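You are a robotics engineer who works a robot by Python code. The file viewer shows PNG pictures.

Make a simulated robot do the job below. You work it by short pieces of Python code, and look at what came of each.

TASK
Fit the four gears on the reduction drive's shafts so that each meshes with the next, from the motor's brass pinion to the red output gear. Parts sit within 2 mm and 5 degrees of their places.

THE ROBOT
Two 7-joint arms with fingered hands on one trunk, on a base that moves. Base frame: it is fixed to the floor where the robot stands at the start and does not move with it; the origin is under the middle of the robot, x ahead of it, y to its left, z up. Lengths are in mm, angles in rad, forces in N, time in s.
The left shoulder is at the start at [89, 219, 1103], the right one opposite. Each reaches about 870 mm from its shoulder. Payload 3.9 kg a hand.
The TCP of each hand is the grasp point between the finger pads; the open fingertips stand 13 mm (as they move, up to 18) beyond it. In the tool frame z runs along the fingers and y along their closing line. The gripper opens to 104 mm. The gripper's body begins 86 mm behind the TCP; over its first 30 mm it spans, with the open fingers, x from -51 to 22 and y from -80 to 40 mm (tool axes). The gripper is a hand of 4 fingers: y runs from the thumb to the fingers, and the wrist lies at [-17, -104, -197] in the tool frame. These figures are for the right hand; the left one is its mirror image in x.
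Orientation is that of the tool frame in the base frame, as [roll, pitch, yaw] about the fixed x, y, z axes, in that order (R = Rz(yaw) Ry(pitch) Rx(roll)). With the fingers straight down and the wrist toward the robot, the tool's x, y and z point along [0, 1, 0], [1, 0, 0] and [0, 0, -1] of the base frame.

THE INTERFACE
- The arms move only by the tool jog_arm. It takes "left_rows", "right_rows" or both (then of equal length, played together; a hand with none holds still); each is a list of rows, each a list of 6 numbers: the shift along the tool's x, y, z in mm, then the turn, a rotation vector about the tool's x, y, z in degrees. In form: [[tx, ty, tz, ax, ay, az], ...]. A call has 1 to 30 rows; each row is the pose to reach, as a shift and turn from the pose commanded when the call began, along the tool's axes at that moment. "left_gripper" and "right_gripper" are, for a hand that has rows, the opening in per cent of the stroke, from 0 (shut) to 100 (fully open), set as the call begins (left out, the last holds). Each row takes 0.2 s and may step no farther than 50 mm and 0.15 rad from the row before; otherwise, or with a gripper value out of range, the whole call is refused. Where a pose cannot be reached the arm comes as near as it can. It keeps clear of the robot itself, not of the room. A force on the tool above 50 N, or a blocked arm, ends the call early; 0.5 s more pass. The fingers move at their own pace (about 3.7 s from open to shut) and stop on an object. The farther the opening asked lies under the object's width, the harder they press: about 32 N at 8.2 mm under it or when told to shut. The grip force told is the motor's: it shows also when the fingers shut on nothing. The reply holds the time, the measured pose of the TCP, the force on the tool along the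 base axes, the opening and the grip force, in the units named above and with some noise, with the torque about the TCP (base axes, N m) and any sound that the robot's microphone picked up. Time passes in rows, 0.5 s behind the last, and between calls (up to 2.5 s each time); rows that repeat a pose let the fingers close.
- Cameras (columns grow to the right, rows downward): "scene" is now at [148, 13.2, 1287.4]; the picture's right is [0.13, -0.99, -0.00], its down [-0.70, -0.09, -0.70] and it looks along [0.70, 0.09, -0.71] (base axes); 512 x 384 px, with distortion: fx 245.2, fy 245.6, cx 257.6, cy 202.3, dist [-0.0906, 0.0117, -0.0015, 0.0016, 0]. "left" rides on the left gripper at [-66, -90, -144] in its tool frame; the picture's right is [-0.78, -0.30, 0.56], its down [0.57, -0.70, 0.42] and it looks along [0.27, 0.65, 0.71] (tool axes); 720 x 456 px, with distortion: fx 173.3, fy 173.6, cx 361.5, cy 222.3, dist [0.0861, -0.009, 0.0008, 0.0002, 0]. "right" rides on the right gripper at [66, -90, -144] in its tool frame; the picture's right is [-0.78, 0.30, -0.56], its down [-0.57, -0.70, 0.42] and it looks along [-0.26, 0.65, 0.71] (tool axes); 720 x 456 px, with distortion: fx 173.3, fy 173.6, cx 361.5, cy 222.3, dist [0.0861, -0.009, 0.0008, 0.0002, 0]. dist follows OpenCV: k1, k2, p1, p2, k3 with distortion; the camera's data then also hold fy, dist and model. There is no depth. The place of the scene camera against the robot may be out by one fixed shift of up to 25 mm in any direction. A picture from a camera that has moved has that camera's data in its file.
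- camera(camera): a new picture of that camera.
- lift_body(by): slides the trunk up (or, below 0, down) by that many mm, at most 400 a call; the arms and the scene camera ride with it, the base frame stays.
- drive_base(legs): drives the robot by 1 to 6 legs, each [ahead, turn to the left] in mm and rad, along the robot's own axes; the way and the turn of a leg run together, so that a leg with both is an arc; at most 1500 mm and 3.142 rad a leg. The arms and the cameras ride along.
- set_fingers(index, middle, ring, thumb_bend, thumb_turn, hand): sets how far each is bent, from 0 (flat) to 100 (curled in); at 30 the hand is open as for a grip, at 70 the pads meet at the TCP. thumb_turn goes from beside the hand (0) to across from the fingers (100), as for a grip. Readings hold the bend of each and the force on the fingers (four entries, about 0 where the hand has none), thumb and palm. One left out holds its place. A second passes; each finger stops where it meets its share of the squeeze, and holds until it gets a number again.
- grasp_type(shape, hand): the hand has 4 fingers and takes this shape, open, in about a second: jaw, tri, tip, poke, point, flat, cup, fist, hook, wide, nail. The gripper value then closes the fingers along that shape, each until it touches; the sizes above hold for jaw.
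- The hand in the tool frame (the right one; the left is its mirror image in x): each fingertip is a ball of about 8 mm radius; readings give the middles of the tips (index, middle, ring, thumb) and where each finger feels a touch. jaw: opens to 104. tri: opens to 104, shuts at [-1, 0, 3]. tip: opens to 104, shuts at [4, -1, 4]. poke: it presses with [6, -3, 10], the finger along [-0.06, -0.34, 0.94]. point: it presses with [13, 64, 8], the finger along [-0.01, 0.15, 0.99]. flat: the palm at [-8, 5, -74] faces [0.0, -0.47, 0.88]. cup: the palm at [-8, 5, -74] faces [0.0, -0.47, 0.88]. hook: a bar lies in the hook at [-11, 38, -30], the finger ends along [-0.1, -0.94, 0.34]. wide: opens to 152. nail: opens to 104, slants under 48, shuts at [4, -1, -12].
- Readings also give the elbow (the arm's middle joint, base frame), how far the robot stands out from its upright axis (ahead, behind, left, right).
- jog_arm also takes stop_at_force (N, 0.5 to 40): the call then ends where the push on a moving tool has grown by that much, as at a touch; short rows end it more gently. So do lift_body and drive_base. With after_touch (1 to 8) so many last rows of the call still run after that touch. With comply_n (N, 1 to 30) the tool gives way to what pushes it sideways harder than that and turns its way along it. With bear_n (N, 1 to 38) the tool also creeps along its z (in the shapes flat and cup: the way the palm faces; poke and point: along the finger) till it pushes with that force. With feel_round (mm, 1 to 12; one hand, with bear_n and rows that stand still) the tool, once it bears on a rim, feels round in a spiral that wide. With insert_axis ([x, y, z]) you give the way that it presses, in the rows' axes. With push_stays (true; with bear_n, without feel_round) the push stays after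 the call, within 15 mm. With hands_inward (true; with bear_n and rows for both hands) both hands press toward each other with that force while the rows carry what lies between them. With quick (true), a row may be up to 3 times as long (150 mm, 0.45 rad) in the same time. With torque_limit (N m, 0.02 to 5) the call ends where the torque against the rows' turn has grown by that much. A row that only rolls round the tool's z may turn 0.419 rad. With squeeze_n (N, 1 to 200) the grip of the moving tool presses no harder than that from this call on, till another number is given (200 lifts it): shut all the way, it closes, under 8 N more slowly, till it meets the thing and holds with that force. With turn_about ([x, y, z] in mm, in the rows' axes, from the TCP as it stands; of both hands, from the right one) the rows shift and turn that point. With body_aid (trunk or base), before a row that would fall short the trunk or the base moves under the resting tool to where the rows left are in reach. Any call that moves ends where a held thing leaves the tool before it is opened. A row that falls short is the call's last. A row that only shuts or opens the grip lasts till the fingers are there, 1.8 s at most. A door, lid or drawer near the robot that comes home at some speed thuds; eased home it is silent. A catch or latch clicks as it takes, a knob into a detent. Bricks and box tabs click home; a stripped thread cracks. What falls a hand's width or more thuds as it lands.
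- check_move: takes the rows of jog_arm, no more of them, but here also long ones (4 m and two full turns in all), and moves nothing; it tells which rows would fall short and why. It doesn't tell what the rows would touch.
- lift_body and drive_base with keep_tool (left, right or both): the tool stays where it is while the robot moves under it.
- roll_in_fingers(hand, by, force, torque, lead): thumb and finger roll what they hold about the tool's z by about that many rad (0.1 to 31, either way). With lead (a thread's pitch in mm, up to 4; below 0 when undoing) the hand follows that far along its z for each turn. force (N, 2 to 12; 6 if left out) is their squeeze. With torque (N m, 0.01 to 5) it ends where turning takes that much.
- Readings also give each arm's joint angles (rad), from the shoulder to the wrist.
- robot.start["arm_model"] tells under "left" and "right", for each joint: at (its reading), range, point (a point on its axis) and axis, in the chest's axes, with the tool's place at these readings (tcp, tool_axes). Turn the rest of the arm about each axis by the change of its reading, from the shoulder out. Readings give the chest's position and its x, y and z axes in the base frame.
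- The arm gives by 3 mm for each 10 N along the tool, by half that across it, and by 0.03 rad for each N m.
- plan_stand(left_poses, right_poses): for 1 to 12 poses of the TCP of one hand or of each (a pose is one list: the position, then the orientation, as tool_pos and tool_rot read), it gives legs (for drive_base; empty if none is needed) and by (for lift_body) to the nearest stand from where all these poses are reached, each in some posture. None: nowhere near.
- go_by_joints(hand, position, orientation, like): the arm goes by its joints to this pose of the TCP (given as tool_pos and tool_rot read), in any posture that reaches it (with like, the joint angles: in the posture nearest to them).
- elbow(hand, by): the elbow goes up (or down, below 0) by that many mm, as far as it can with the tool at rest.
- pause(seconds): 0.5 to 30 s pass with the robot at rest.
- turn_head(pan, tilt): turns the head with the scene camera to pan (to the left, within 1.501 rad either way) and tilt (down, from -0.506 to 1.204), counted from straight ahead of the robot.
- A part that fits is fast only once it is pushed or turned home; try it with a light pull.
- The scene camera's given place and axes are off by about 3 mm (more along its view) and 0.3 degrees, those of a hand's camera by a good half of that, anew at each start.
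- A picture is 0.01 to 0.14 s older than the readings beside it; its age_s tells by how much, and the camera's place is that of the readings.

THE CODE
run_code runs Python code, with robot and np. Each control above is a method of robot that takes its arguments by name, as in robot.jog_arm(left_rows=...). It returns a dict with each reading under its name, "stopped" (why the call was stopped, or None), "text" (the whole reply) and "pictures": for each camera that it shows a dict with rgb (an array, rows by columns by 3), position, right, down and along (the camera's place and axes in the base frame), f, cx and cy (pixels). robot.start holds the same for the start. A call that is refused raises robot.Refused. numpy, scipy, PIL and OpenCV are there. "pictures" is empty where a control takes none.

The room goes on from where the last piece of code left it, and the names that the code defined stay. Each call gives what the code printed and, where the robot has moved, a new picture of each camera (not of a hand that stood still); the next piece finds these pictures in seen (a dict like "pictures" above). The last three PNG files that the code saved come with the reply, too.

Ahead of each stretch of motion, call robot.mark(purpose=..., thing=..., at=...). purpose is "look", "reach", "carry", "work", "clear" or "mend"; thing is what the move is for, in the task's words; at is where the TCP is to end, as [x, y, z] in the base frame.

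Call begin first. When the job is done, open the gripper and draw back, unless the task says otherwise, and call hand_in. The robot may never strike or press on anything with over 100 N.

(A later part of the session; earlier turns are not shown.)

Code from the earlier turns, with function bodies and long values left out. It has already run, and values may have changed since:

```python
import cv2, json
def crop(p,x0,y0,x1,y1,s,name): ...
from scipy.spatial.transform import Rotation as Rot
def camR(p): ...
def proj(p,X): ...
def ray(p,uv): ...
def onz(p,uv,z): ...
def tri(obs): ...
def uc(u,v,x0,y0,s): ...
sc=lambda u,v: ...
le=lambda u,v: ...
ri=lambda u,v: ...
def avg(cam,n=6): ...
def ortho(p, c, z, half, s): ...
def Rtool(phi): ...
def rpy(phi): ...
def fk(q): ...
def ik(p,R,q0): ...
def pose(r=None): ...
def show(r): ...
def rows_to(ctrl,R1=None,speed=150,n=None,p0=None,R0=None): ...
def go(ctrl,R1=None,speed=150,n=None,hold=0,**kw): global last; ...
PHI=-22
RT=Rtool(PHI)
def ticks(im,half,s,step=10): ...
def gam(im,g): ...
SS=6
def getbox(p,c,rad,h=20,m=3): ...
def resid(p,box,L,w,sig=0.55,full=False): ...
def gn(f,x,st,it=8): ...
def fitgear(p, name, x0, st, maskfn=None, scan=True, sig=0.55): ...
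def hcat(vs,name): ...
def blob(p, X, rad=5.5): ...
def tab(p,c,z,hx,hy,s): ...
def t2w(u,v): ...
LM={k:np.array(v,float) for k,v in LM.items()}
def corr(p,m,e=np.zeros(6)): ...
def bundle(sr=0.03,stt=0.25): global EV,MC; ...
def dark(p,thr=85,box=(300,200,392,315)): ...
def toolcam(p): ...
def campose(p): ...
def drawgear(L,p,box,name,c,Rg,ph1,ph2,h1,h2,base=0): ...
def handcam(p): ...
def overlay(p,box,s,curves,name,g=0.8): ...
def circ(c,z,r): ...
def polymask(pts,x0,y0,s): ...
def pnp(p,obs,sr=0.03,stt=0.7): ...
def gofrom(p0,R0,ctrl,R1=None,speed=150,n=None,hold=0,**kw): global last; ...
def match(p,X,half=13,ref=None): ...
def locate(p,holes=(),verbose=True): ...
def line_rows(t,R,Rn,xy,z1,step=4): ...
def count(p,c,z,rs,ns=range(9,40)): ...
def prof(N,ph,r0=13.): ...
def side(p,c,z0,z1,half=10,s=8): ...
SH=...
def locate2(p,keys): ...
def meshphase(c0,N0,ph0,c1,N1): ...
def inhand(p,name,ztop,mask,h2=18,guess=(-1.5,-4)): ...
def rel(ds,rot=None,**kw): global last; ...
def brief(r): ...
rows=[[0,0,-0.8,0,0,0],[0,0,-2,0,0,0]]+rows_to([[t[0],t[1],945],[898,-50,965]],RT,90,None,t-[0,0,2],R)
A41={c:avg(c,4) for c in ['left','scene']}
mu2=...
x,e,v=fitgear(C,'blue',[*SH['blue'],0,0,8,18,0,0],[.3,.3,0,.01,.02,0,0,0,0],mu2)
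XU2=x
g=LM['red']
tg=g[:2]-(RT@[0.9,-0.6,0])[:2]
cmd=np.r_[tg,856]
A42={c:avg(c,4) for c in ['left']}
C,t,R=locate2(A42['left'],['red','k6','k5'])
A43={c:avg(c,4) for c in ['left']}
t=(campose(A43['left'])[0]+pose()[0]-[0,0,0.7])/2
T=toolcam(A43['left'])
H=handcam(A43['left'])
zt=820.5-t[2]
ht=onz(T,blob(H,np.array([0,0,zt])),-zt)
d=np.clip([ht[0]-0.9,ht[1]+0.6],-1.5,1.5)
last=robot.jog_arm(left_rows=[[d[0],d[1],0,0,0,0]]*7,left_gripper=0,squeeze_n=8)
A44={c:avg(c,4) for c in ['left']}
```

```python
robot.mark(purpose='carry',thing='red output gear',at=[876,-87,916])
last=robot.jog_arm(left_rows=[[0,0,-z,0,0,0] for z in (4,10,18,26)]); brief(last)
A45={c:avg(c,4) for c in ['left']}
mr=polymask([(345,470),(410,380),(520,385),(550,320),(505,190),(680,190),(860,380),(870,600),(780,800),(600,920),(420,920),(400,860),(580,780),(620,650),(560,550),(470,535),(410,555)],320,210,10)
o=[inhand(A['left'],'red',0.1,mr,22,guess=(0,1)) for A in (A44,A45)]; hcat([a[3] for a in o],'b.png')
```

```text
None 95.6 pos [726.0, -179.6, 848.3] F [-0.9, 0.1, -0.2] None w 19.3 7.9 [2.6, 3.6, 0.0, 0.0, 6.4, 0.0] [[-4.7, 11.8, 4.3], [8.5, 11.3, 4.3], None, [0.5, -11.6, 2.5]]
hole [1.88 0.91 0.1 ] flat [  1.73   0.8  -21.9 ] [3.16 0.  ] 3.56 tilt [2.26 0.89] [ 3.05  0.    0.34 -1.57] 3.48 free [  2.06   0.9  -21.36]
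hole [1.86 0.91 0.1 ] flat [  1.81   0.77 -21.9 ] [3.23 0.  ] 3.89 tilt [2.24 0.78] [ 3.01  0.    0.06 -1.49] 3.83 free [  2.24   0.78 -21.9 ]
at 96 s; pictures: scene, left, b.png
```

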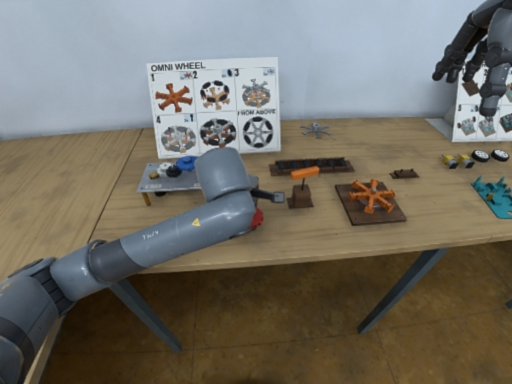

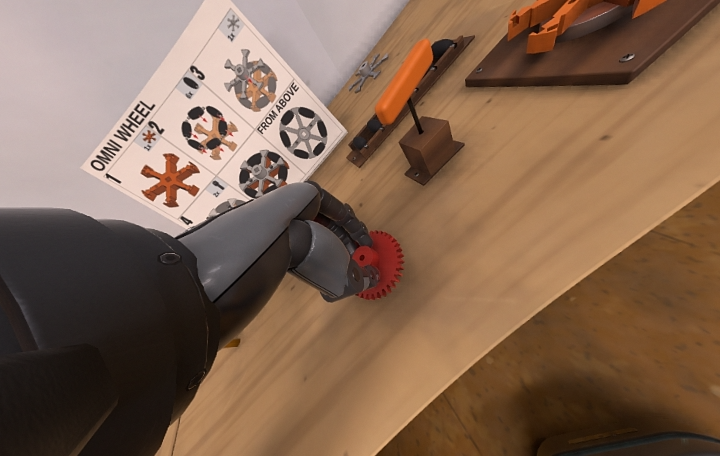

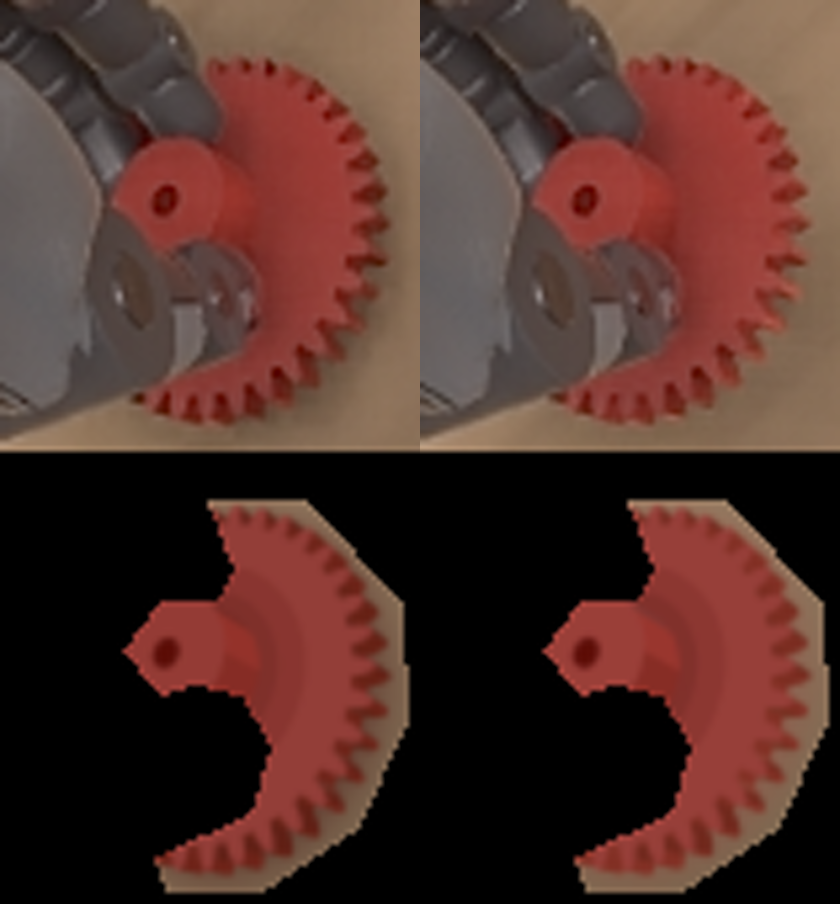

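```python
SH['blue'][:2]=XU2[:2]; SH['red'][:2]=[875.9,-86.1]
t,R=campose(A45['left']); t=(t+pose()[0]+[0.8,-0.8,-0.7])/2
want=meshphase(SH['blue'],12,np.degrees(XU2[4]),SH['red'],35); p_=360/35
dphi=(want-3.1+p_/2)%p_-p_/2; phi=PHI+dphi; Rn=Rtool(phi)
off=Rot.from_euler('z',dphi,degrees=True).apply([1.6,0.85,0]); tg=SH['red'][:2]-off[:2]; print(want,phi,tg)
brief(gofrom(t,RT,[[735,-172,945],[810,-125,975],[*tg,975],[*tg,944]],Rn,speed=120)); cmd=np.r_[tg,944]
A46={c:avg(c,4) for c in ['left']}
C,t,R=locate(A46['left'],['k2','k1'])
h,x,x2,v=inhand(A46['left'],'red',0.4,mr,22,guess=(0,1))
print('gear bottom',t+R@RT.T@x2[:3],'top',t+R@RT.T@h)
crop(gam(A46['left']['rgb'],0.7),300,200,440,350,7,'a.png')
```

```text
2.5183178545603724 -22.58168214543963 [874.29 -86.93]
None 98.9 pos [874.5, -84.3, 943.8] F [0.8, 0.0, -0.5] None w 19.3 7.8 [2.4, 3.6, 0.0, 0.0, 6.5, 0.0] [[-4.9, 11.7, 3.4], [8.4, 11.0, 4.6], None, [0.6, -11.7, 3.4]]
located [876.25 -85.37 942.19] yaw [ -0.1   -0.32 -22.2 ] [('out', 0.91), ('mtr', 0.92), ('FR', 0.86), ('FL', 0.93), 'k2', 'k1'] [ 0.29 -0.2   0.04  0.03 -0.06 -0.06  0.05 -0.03 -0.06  0.14 -0.18  0.1 ]
hole [1.67 0.86 0.4 ] flat [  1.75   0.8  -21.6 ] [3.1 0. ] 5.34 tilt [2.52 0.76] [ 2.76  0.   -0.04 -3.07] 5.16 free [  2.52   0.76 -21.6 ]
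gear bottom [878.89 -84.67 920.61] top [877.92 -84.51 942.6 ]
at 99 s; pictures: scene, left, a.png
```

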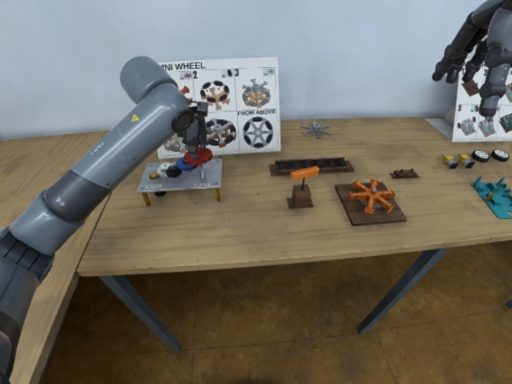

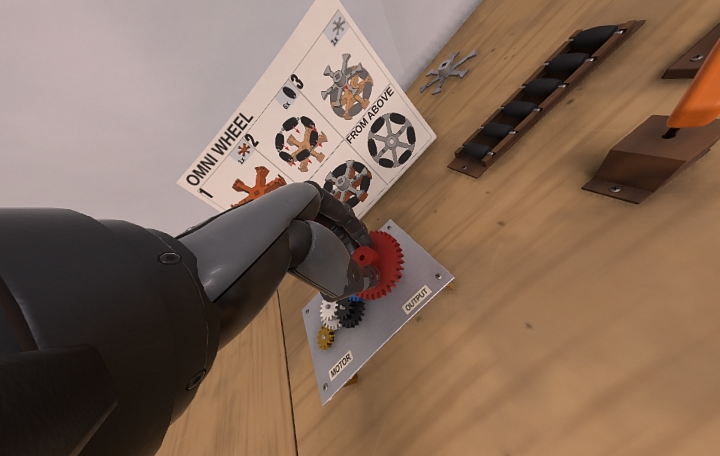

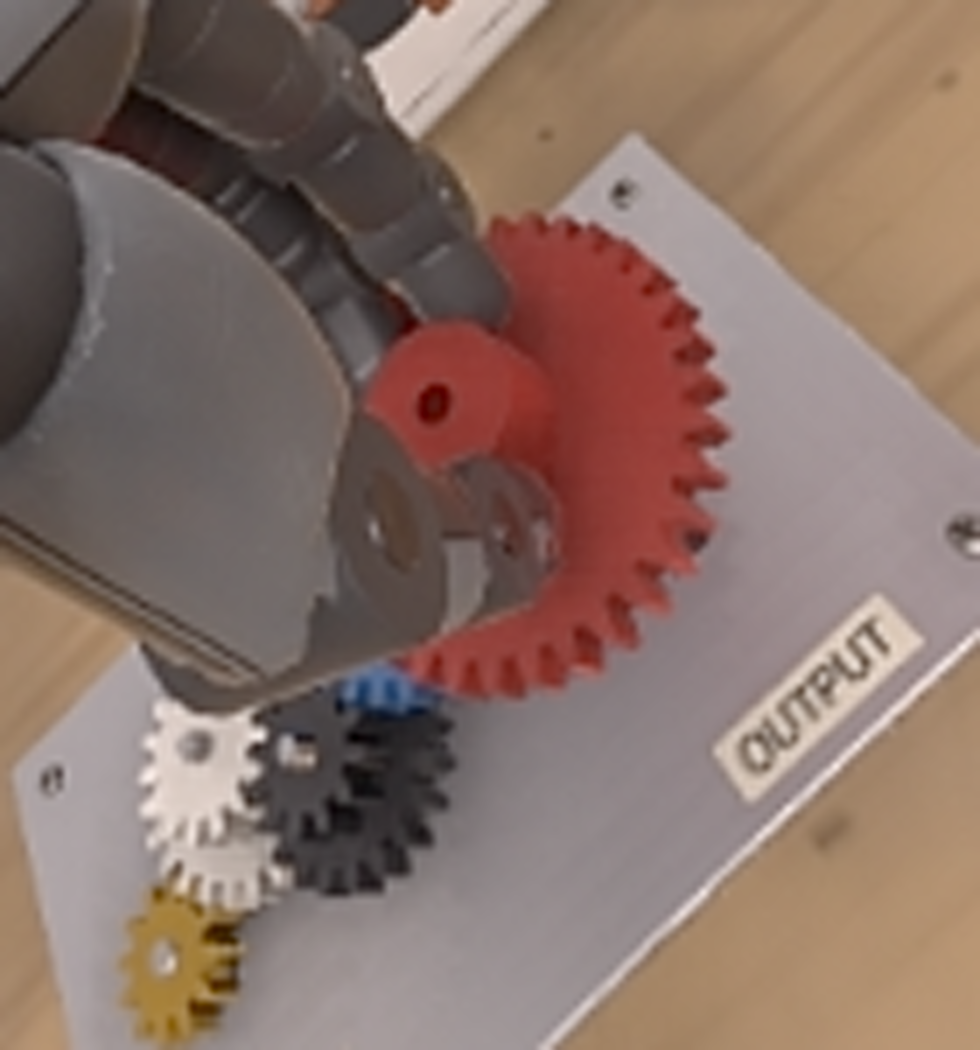

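```python
brief(rel([[-1.4,-0.9,-0.8],[-2.0,-1.3,-2],[-2.0,-1.3,-4]],[[0,0.3,-0.3]]*3,stop_at_force=4))
A47={c:avg(c,4) for c in ['left']}
C,t,R=locate(A47['left'],['k2','k1'])
h,x,x2,v=inhand(A47['left'],'red',0.4,mr,22,guess=(0,1))
gb=t+R@RT.T@x[:3]; print('gear bottom',gb,'top',t+R@RT.T@h)
d=SH['red'][:2]-gb[:2]; print(d)
assert np.linalg.norm(d)<1.8 and last['stopped'] is None
d*=0.7
brief(rel([[d[0],d[1],-z] for z in (1.5,4,6.5,9)],stop_at_force=4))
A48={c:avg(c,4) for c in ['left']}
C,t,R=locate(A48['left'],['k2','k1'])
h,x,x2,v=inhand(A48['left'],'red',0.4,mr,22,guess=(0,1))
gb=t+R@RT.T@x[:3]; print('gear bottom',gb,'top',t+R@RT.T@h)
crop(gam(A48['left']['rgb'],0.7),300,200,440,350,7,'a.png')
```

```text
None 99.9 pos [872.4, -87.9, 939.7] F [0.0, -0.1, -0.5] None w 19.3 8.2 [2.6, 3.7, 0.1, 0.0, 6.4, 0.1] [[-5.9, 12.4, 4.2], [8.1, 11.2, 4.3], None, [-0.2, -11.7, 3.6]]
located [874.   -86.82 938.29] yaw [ -0.08   0.2  -22.75] [('out', 0.91), ('mtr', 0.93), ('FR', 0.84), ('FL', 0.93), 'k2', 'k1'] [ 0.32 -0.28  0.11  0.1  -0.15 -0.06  0.15  0.2  -0.12 -0.08 -0.19  0.14]
hole [1.68 0.85 0.4 ] flat [  1.66   0.76 -21.6 ] [3.25 0.  ] 4.45 tilt [2.09 0.76] [ 3.06  0.   -0.02 -1.7 ] 4.3 free [  2.09   0.76 -21.6 ]
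gear bottom [875.59 -86.1  916.68] top [875.69 -85.99 938.68]
[ 0.31 -0.  ]
None 101.0 pos [873.3, -86.4, 931.2] F [0.1, 0.4, -1.1] None w 19.1 8.4 [2.6, 4.1, 0.1, 0.0, 6.4, 0.0] [[-4.6, 12.4, 3.6], [8.4, 10.8, 3.9], None, [-0.3, -11.7, 2.5]]
located [874.77 -86.7  929.99] yaw [ -0.2    0.22 -22.73] [('out', 0.87), ('mtr', 0.93), ('FR', 0.83), ('FL', 0.92), 'k2', 'k1'] [ 0.44 -0.28  0.06  0.05 -0.08  0.08  0.02  0.13 -0.12 -0.02 -0.21  0.04]
hole [1.71 0.88 0.4 ] flat [  1.73   0.93 -21.6 ] [3. 0.] 4.22 tilt [2.37 1.05] [ 3.02  0.    1.09 -2.24] 4.11 free [  2.38   1.04 -21.74]
gear bottom [876.42 -85.85 908.38] top [876.49 -85.84 930.38]
at 101 s; pictures: scene, left, a.png
```

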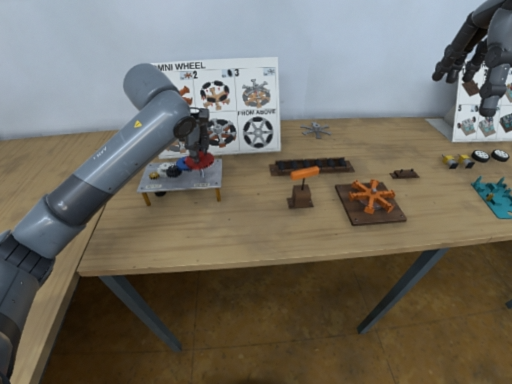

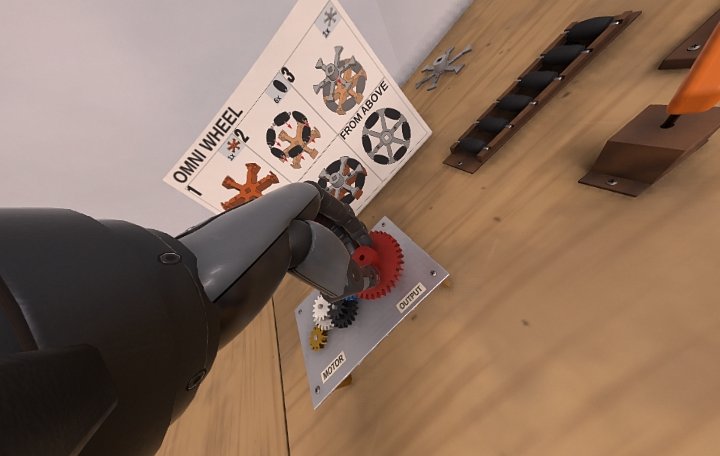

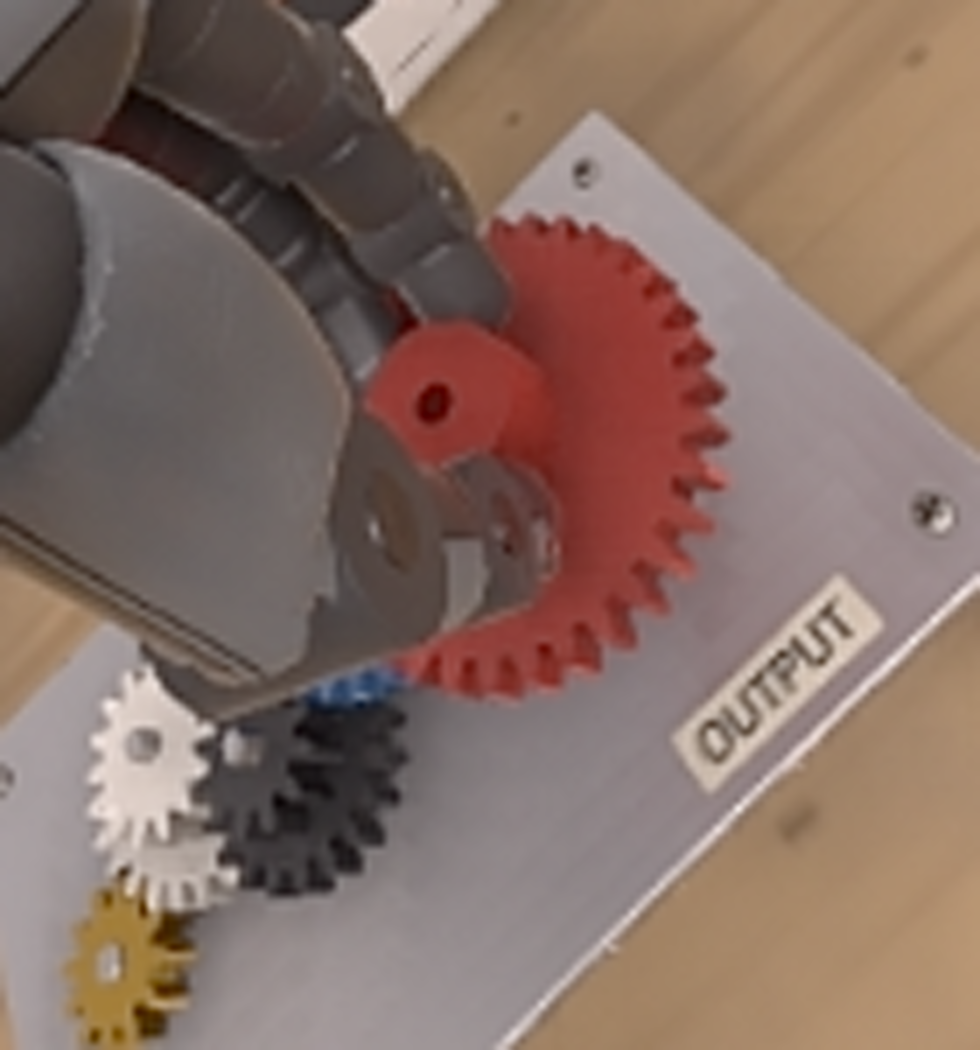

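```python
zs=np.arange(1,8)*2.5
brief(rel([[-0.1,0,-z] for z in zs],comply_n=1.5,stop_at_force=6))
A49={c:avg(c,4) for c in ['left']}
C,t,R=locate(A49['left'],['k2','k1'])
x,e,v=fitgear(handcam(A49['left']),'red',x,[.3,.3,0,.01,0,0,0,0,0],mr,scan=False)
print('gear bottom',t+R@RT.T@x[:3],x[:3],np.degrees(x[3]))
crop(gam(A49['left']['rgb'],0.7),290,200,430,350,7,'a.png')
```

```text
None 102.7 pos [873.7, -86.5, 915.0] F [1.8, 0.9, 4.6] None w 19.1 8.8 [3.1, 4.7, 0.0, 0.1, 8.9, 0.0] [[-5.4, 12.2, 3.8], [7.4, 11.6, 4.1], None, [-0.9, -13.7, 4.9]]
located [874.26 -86.7  914.25] yaw [ -0.22  -0.01 -22.69] [('mtr', 0.91), ('FR', 0.81), ('FL', 0.92), ('BR', 0.89), 'k2', 'k1'] [ 0.15 -0.01 -0.12 -0.02  0.09  0.12  0.22 -0.44 -0.08  0.03 -0.15  0.09]
gear bottom [876.48 -85.83 892.65] [  2.22   0.98 -21.6 ] 3.0481233593253076
at 103 s; pictures: scene, left, a.png
```

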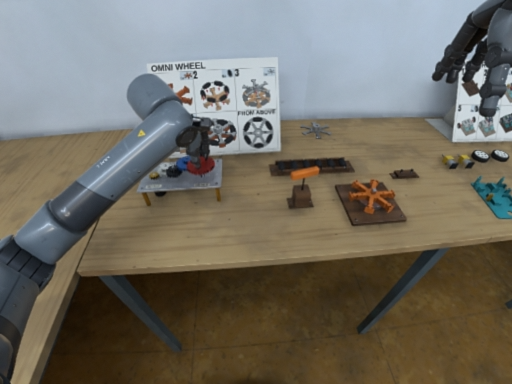

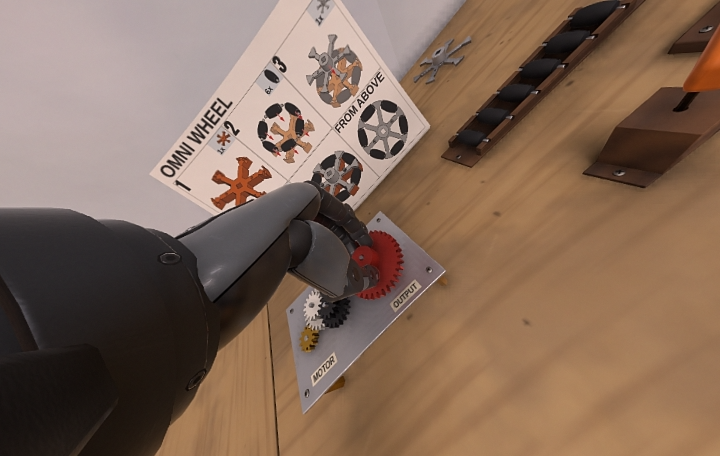

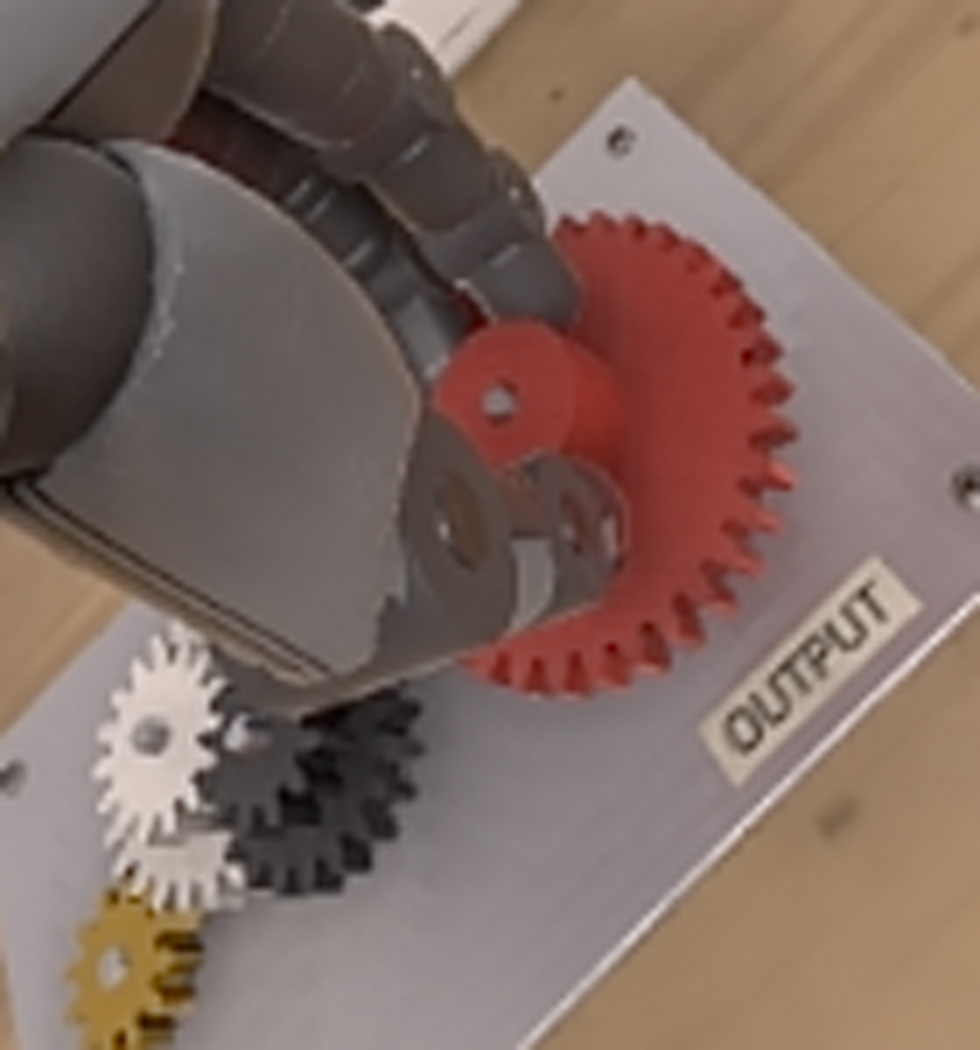

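```python
robot.mark(purpose='clear',thing='red output gear',at=[815,85,1000])
rows=[[0,0,-0.8,0,0,0],[0,0,-2,0,0,0]]+rows_to([[t[0],t[1],1000],[815,85,1000]],RT,150,None,t-[0,0,2],R)
last=robot.jog_arm(left_rows=rows,left_gripper=70); brief(last)
A50={c:avg(c,6) for c in ['left','scene','right']}
C,t,R=locate(A50['left'],['k2','k1']); C50=C
uv=proj(C,[897,-30,885])[0].astype(int); print(uv)
crop(gam(A50['left']['rgb'],0.7),uv[0]-60,uv[1]-65,uv[0]+70,uv[1]+55,9,'a.png')
crop(A50['scene'],130,130,230,210,10,'b.png')
```

```text
None 107.0 pos [813.3, 86.0, 1001.7] F [-0.3, 0.0, -0.4] None w 70.2 0.0 [0.0, 0.0, 0.0, 0.0, 0.0, 0.1] None
located [ 814.65   85.71 1000.51] yaw [  0.    -0.07 -22.2 ] [('mtr', 0.86), ('FR', 0.85), ('FL', 0.91), 'k2', 'k1'] [ 0.09  0.1   0.06  0.01 -0.08  0.06 -0.08  0.   -0.01 -0.08]
[410 199]
at 107 s; pictures: scene, left, a.png, b.png
```

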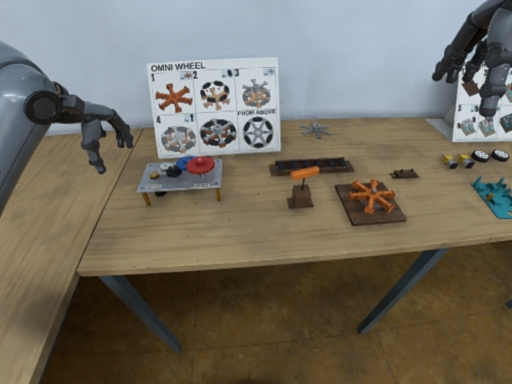

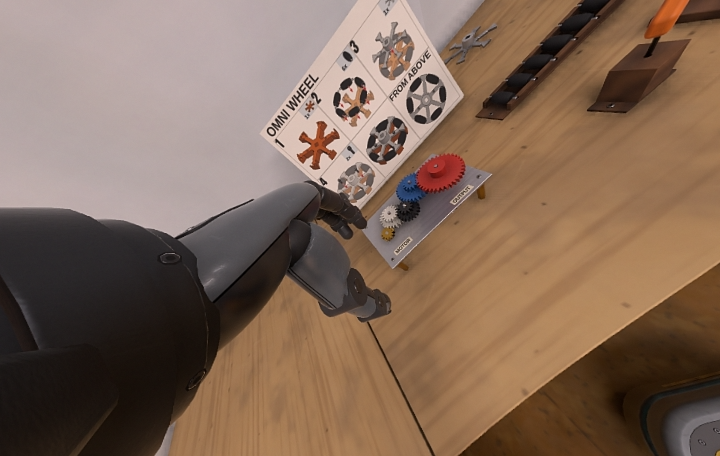

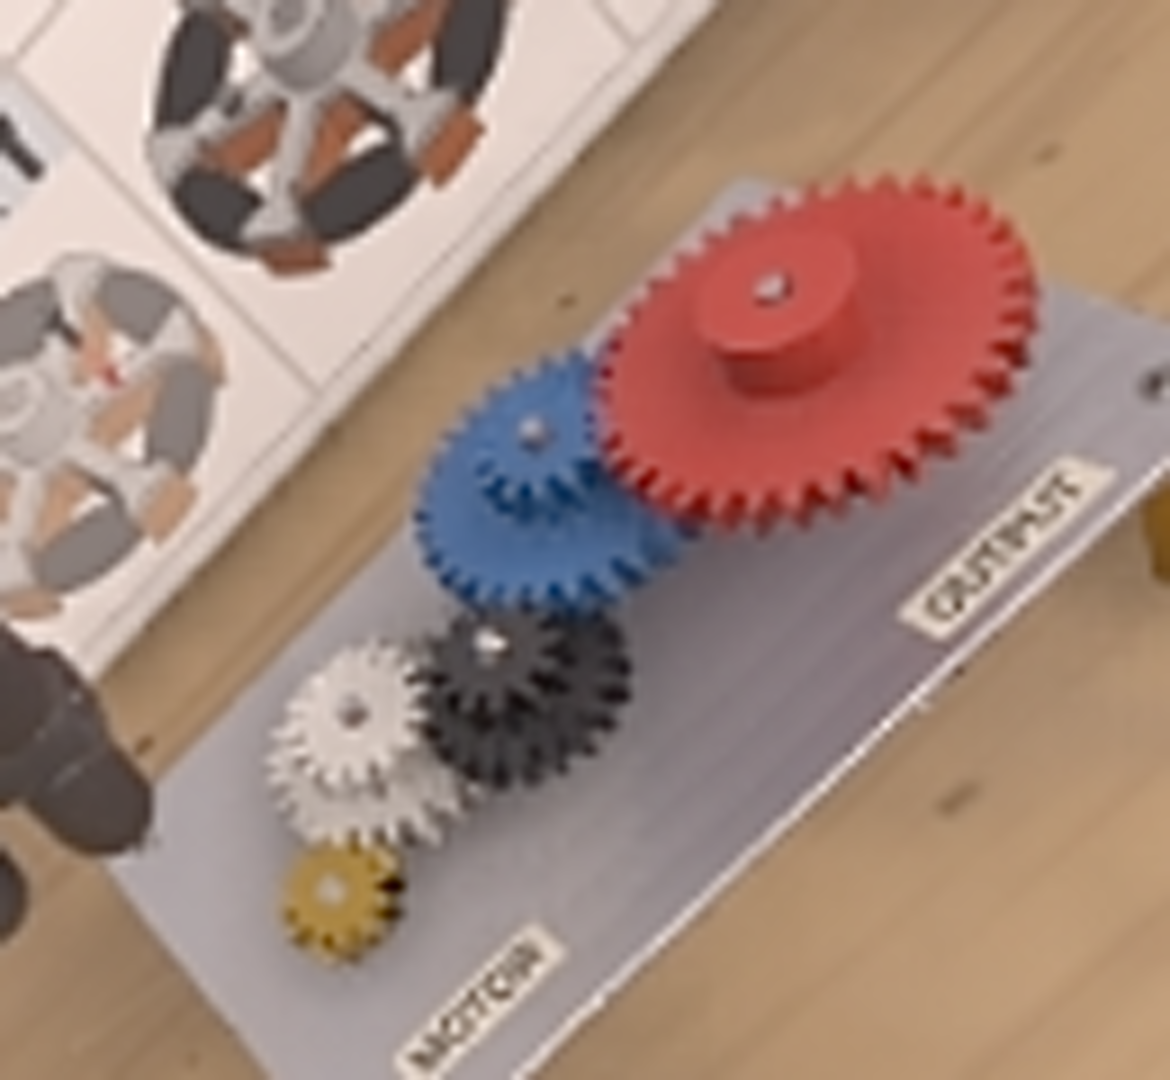

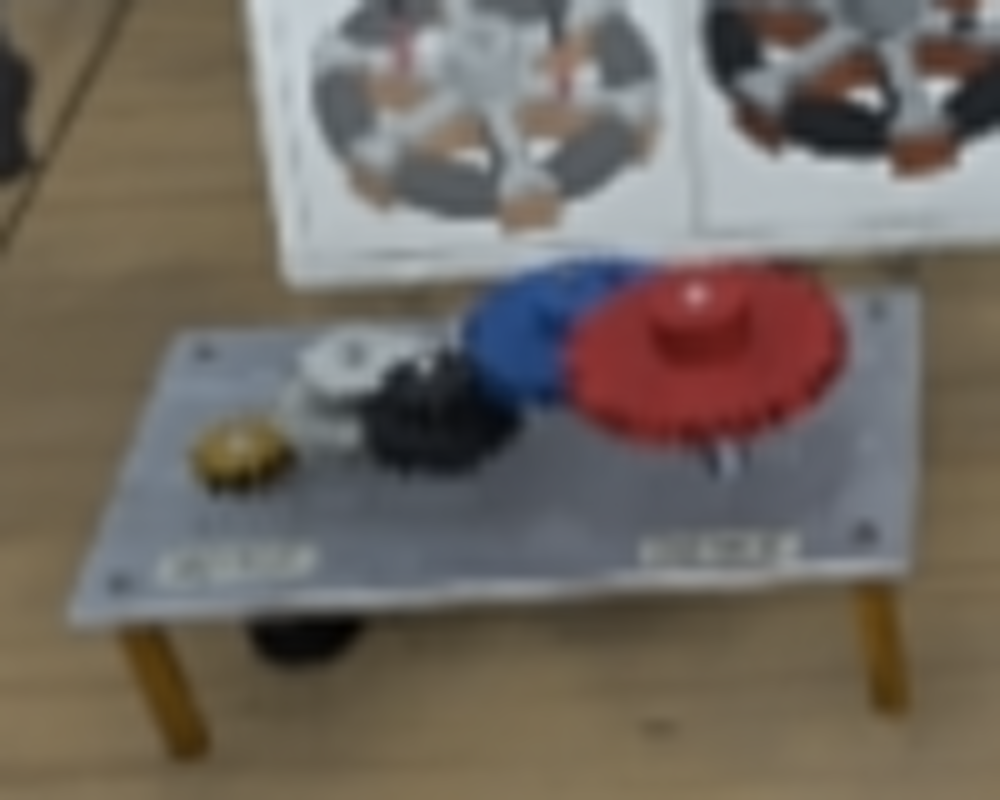

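```python
names=['motor','white','black','blue','red']
base={'motor':np.array([904.1,44.2,863.5]),**SH}; base['red']=np.array([876.1,-85.9,893.5])
ph={'motor':(21.2,0),'white':(10.5,15.6),'black':(6.3,12.1),'blue':(1.0,7.3),'red':(2.4,0)}
box=np.array([374,148,470,245]);H_,W_=box[3]-box[1],box[2]-box[0]
def f(x,full=False):
    L=np.zeros((H_*SS,W_*SS),np.uint8)
    cs=np.array([LM['cFL'],LM['cFR'],LM['cBR'],LM['cFL']+LM['cBR']-LM['cFR']])
    cv2.fillPoly(L,[np.round((proj(C,cs)-box[:2]+.5)*SS-.5).astype(np.int32)],76)
    for i,k in enumerate(names): drawgear(L,C,box,k,base[k]+[0,0,x[i]],np.eye(3),*np.radians(ph[k]),8,22 if k=='red' else 18,15*i)
    return resid(C,box,L,np.ones((H_,W_)),0.55,full)
x,e=gn(f,np.zeros(5),[.4]*5,6); print(dict(zip(names,x.round(2))),e)
I,M=f(x,True); hcat([cv2.resize(gam(a,.7),None,fx=8,fy=8,interpolation=cv2.INTER_CUBIC) for a in (I,M)],'a.png')
hcat([gam(ortho(C,base[a]+(base[b]-base[a])*0.33,base[b][2]+8,22,10),0.6) for a,b in zip(names,names[1:])],'b.png')
```

```text
{'motor': np.float64(-0.68), 'white': np.float64(-0.09), 'black': np.float64(-0.26), 'blue': np.float64(-0.54), 'red': np.float64(-0.63)} 26.86952674678533
at 107 s; pictures: a.png, b.png
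```

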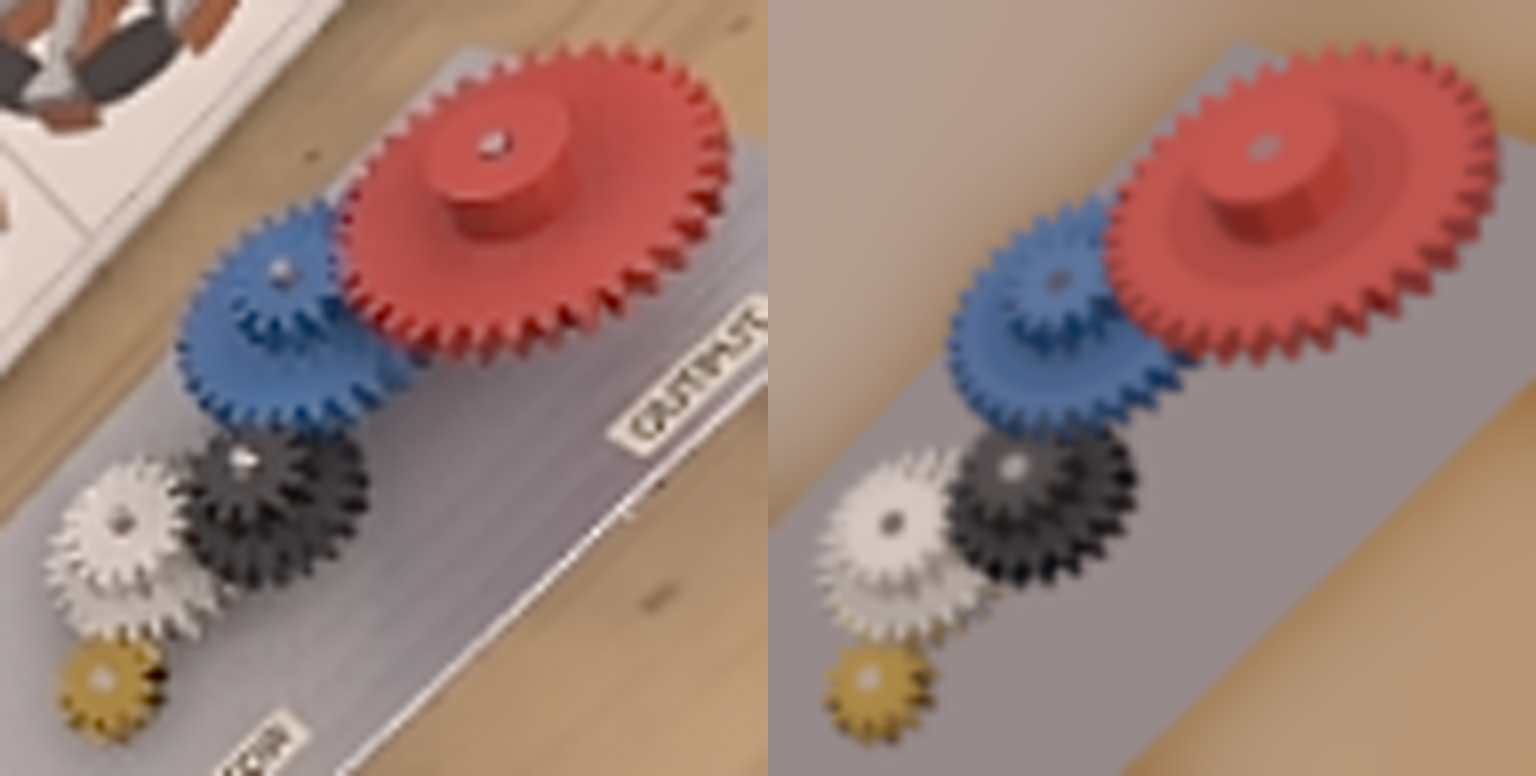

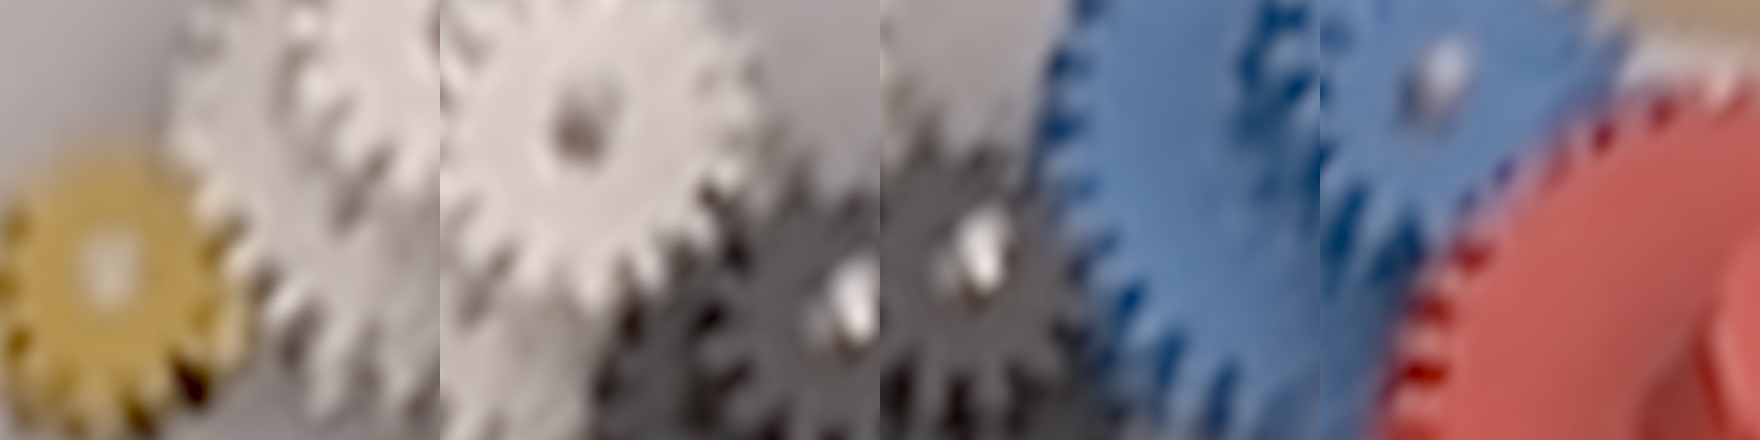

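Request:
hand_in()

```text
Handed in.
```

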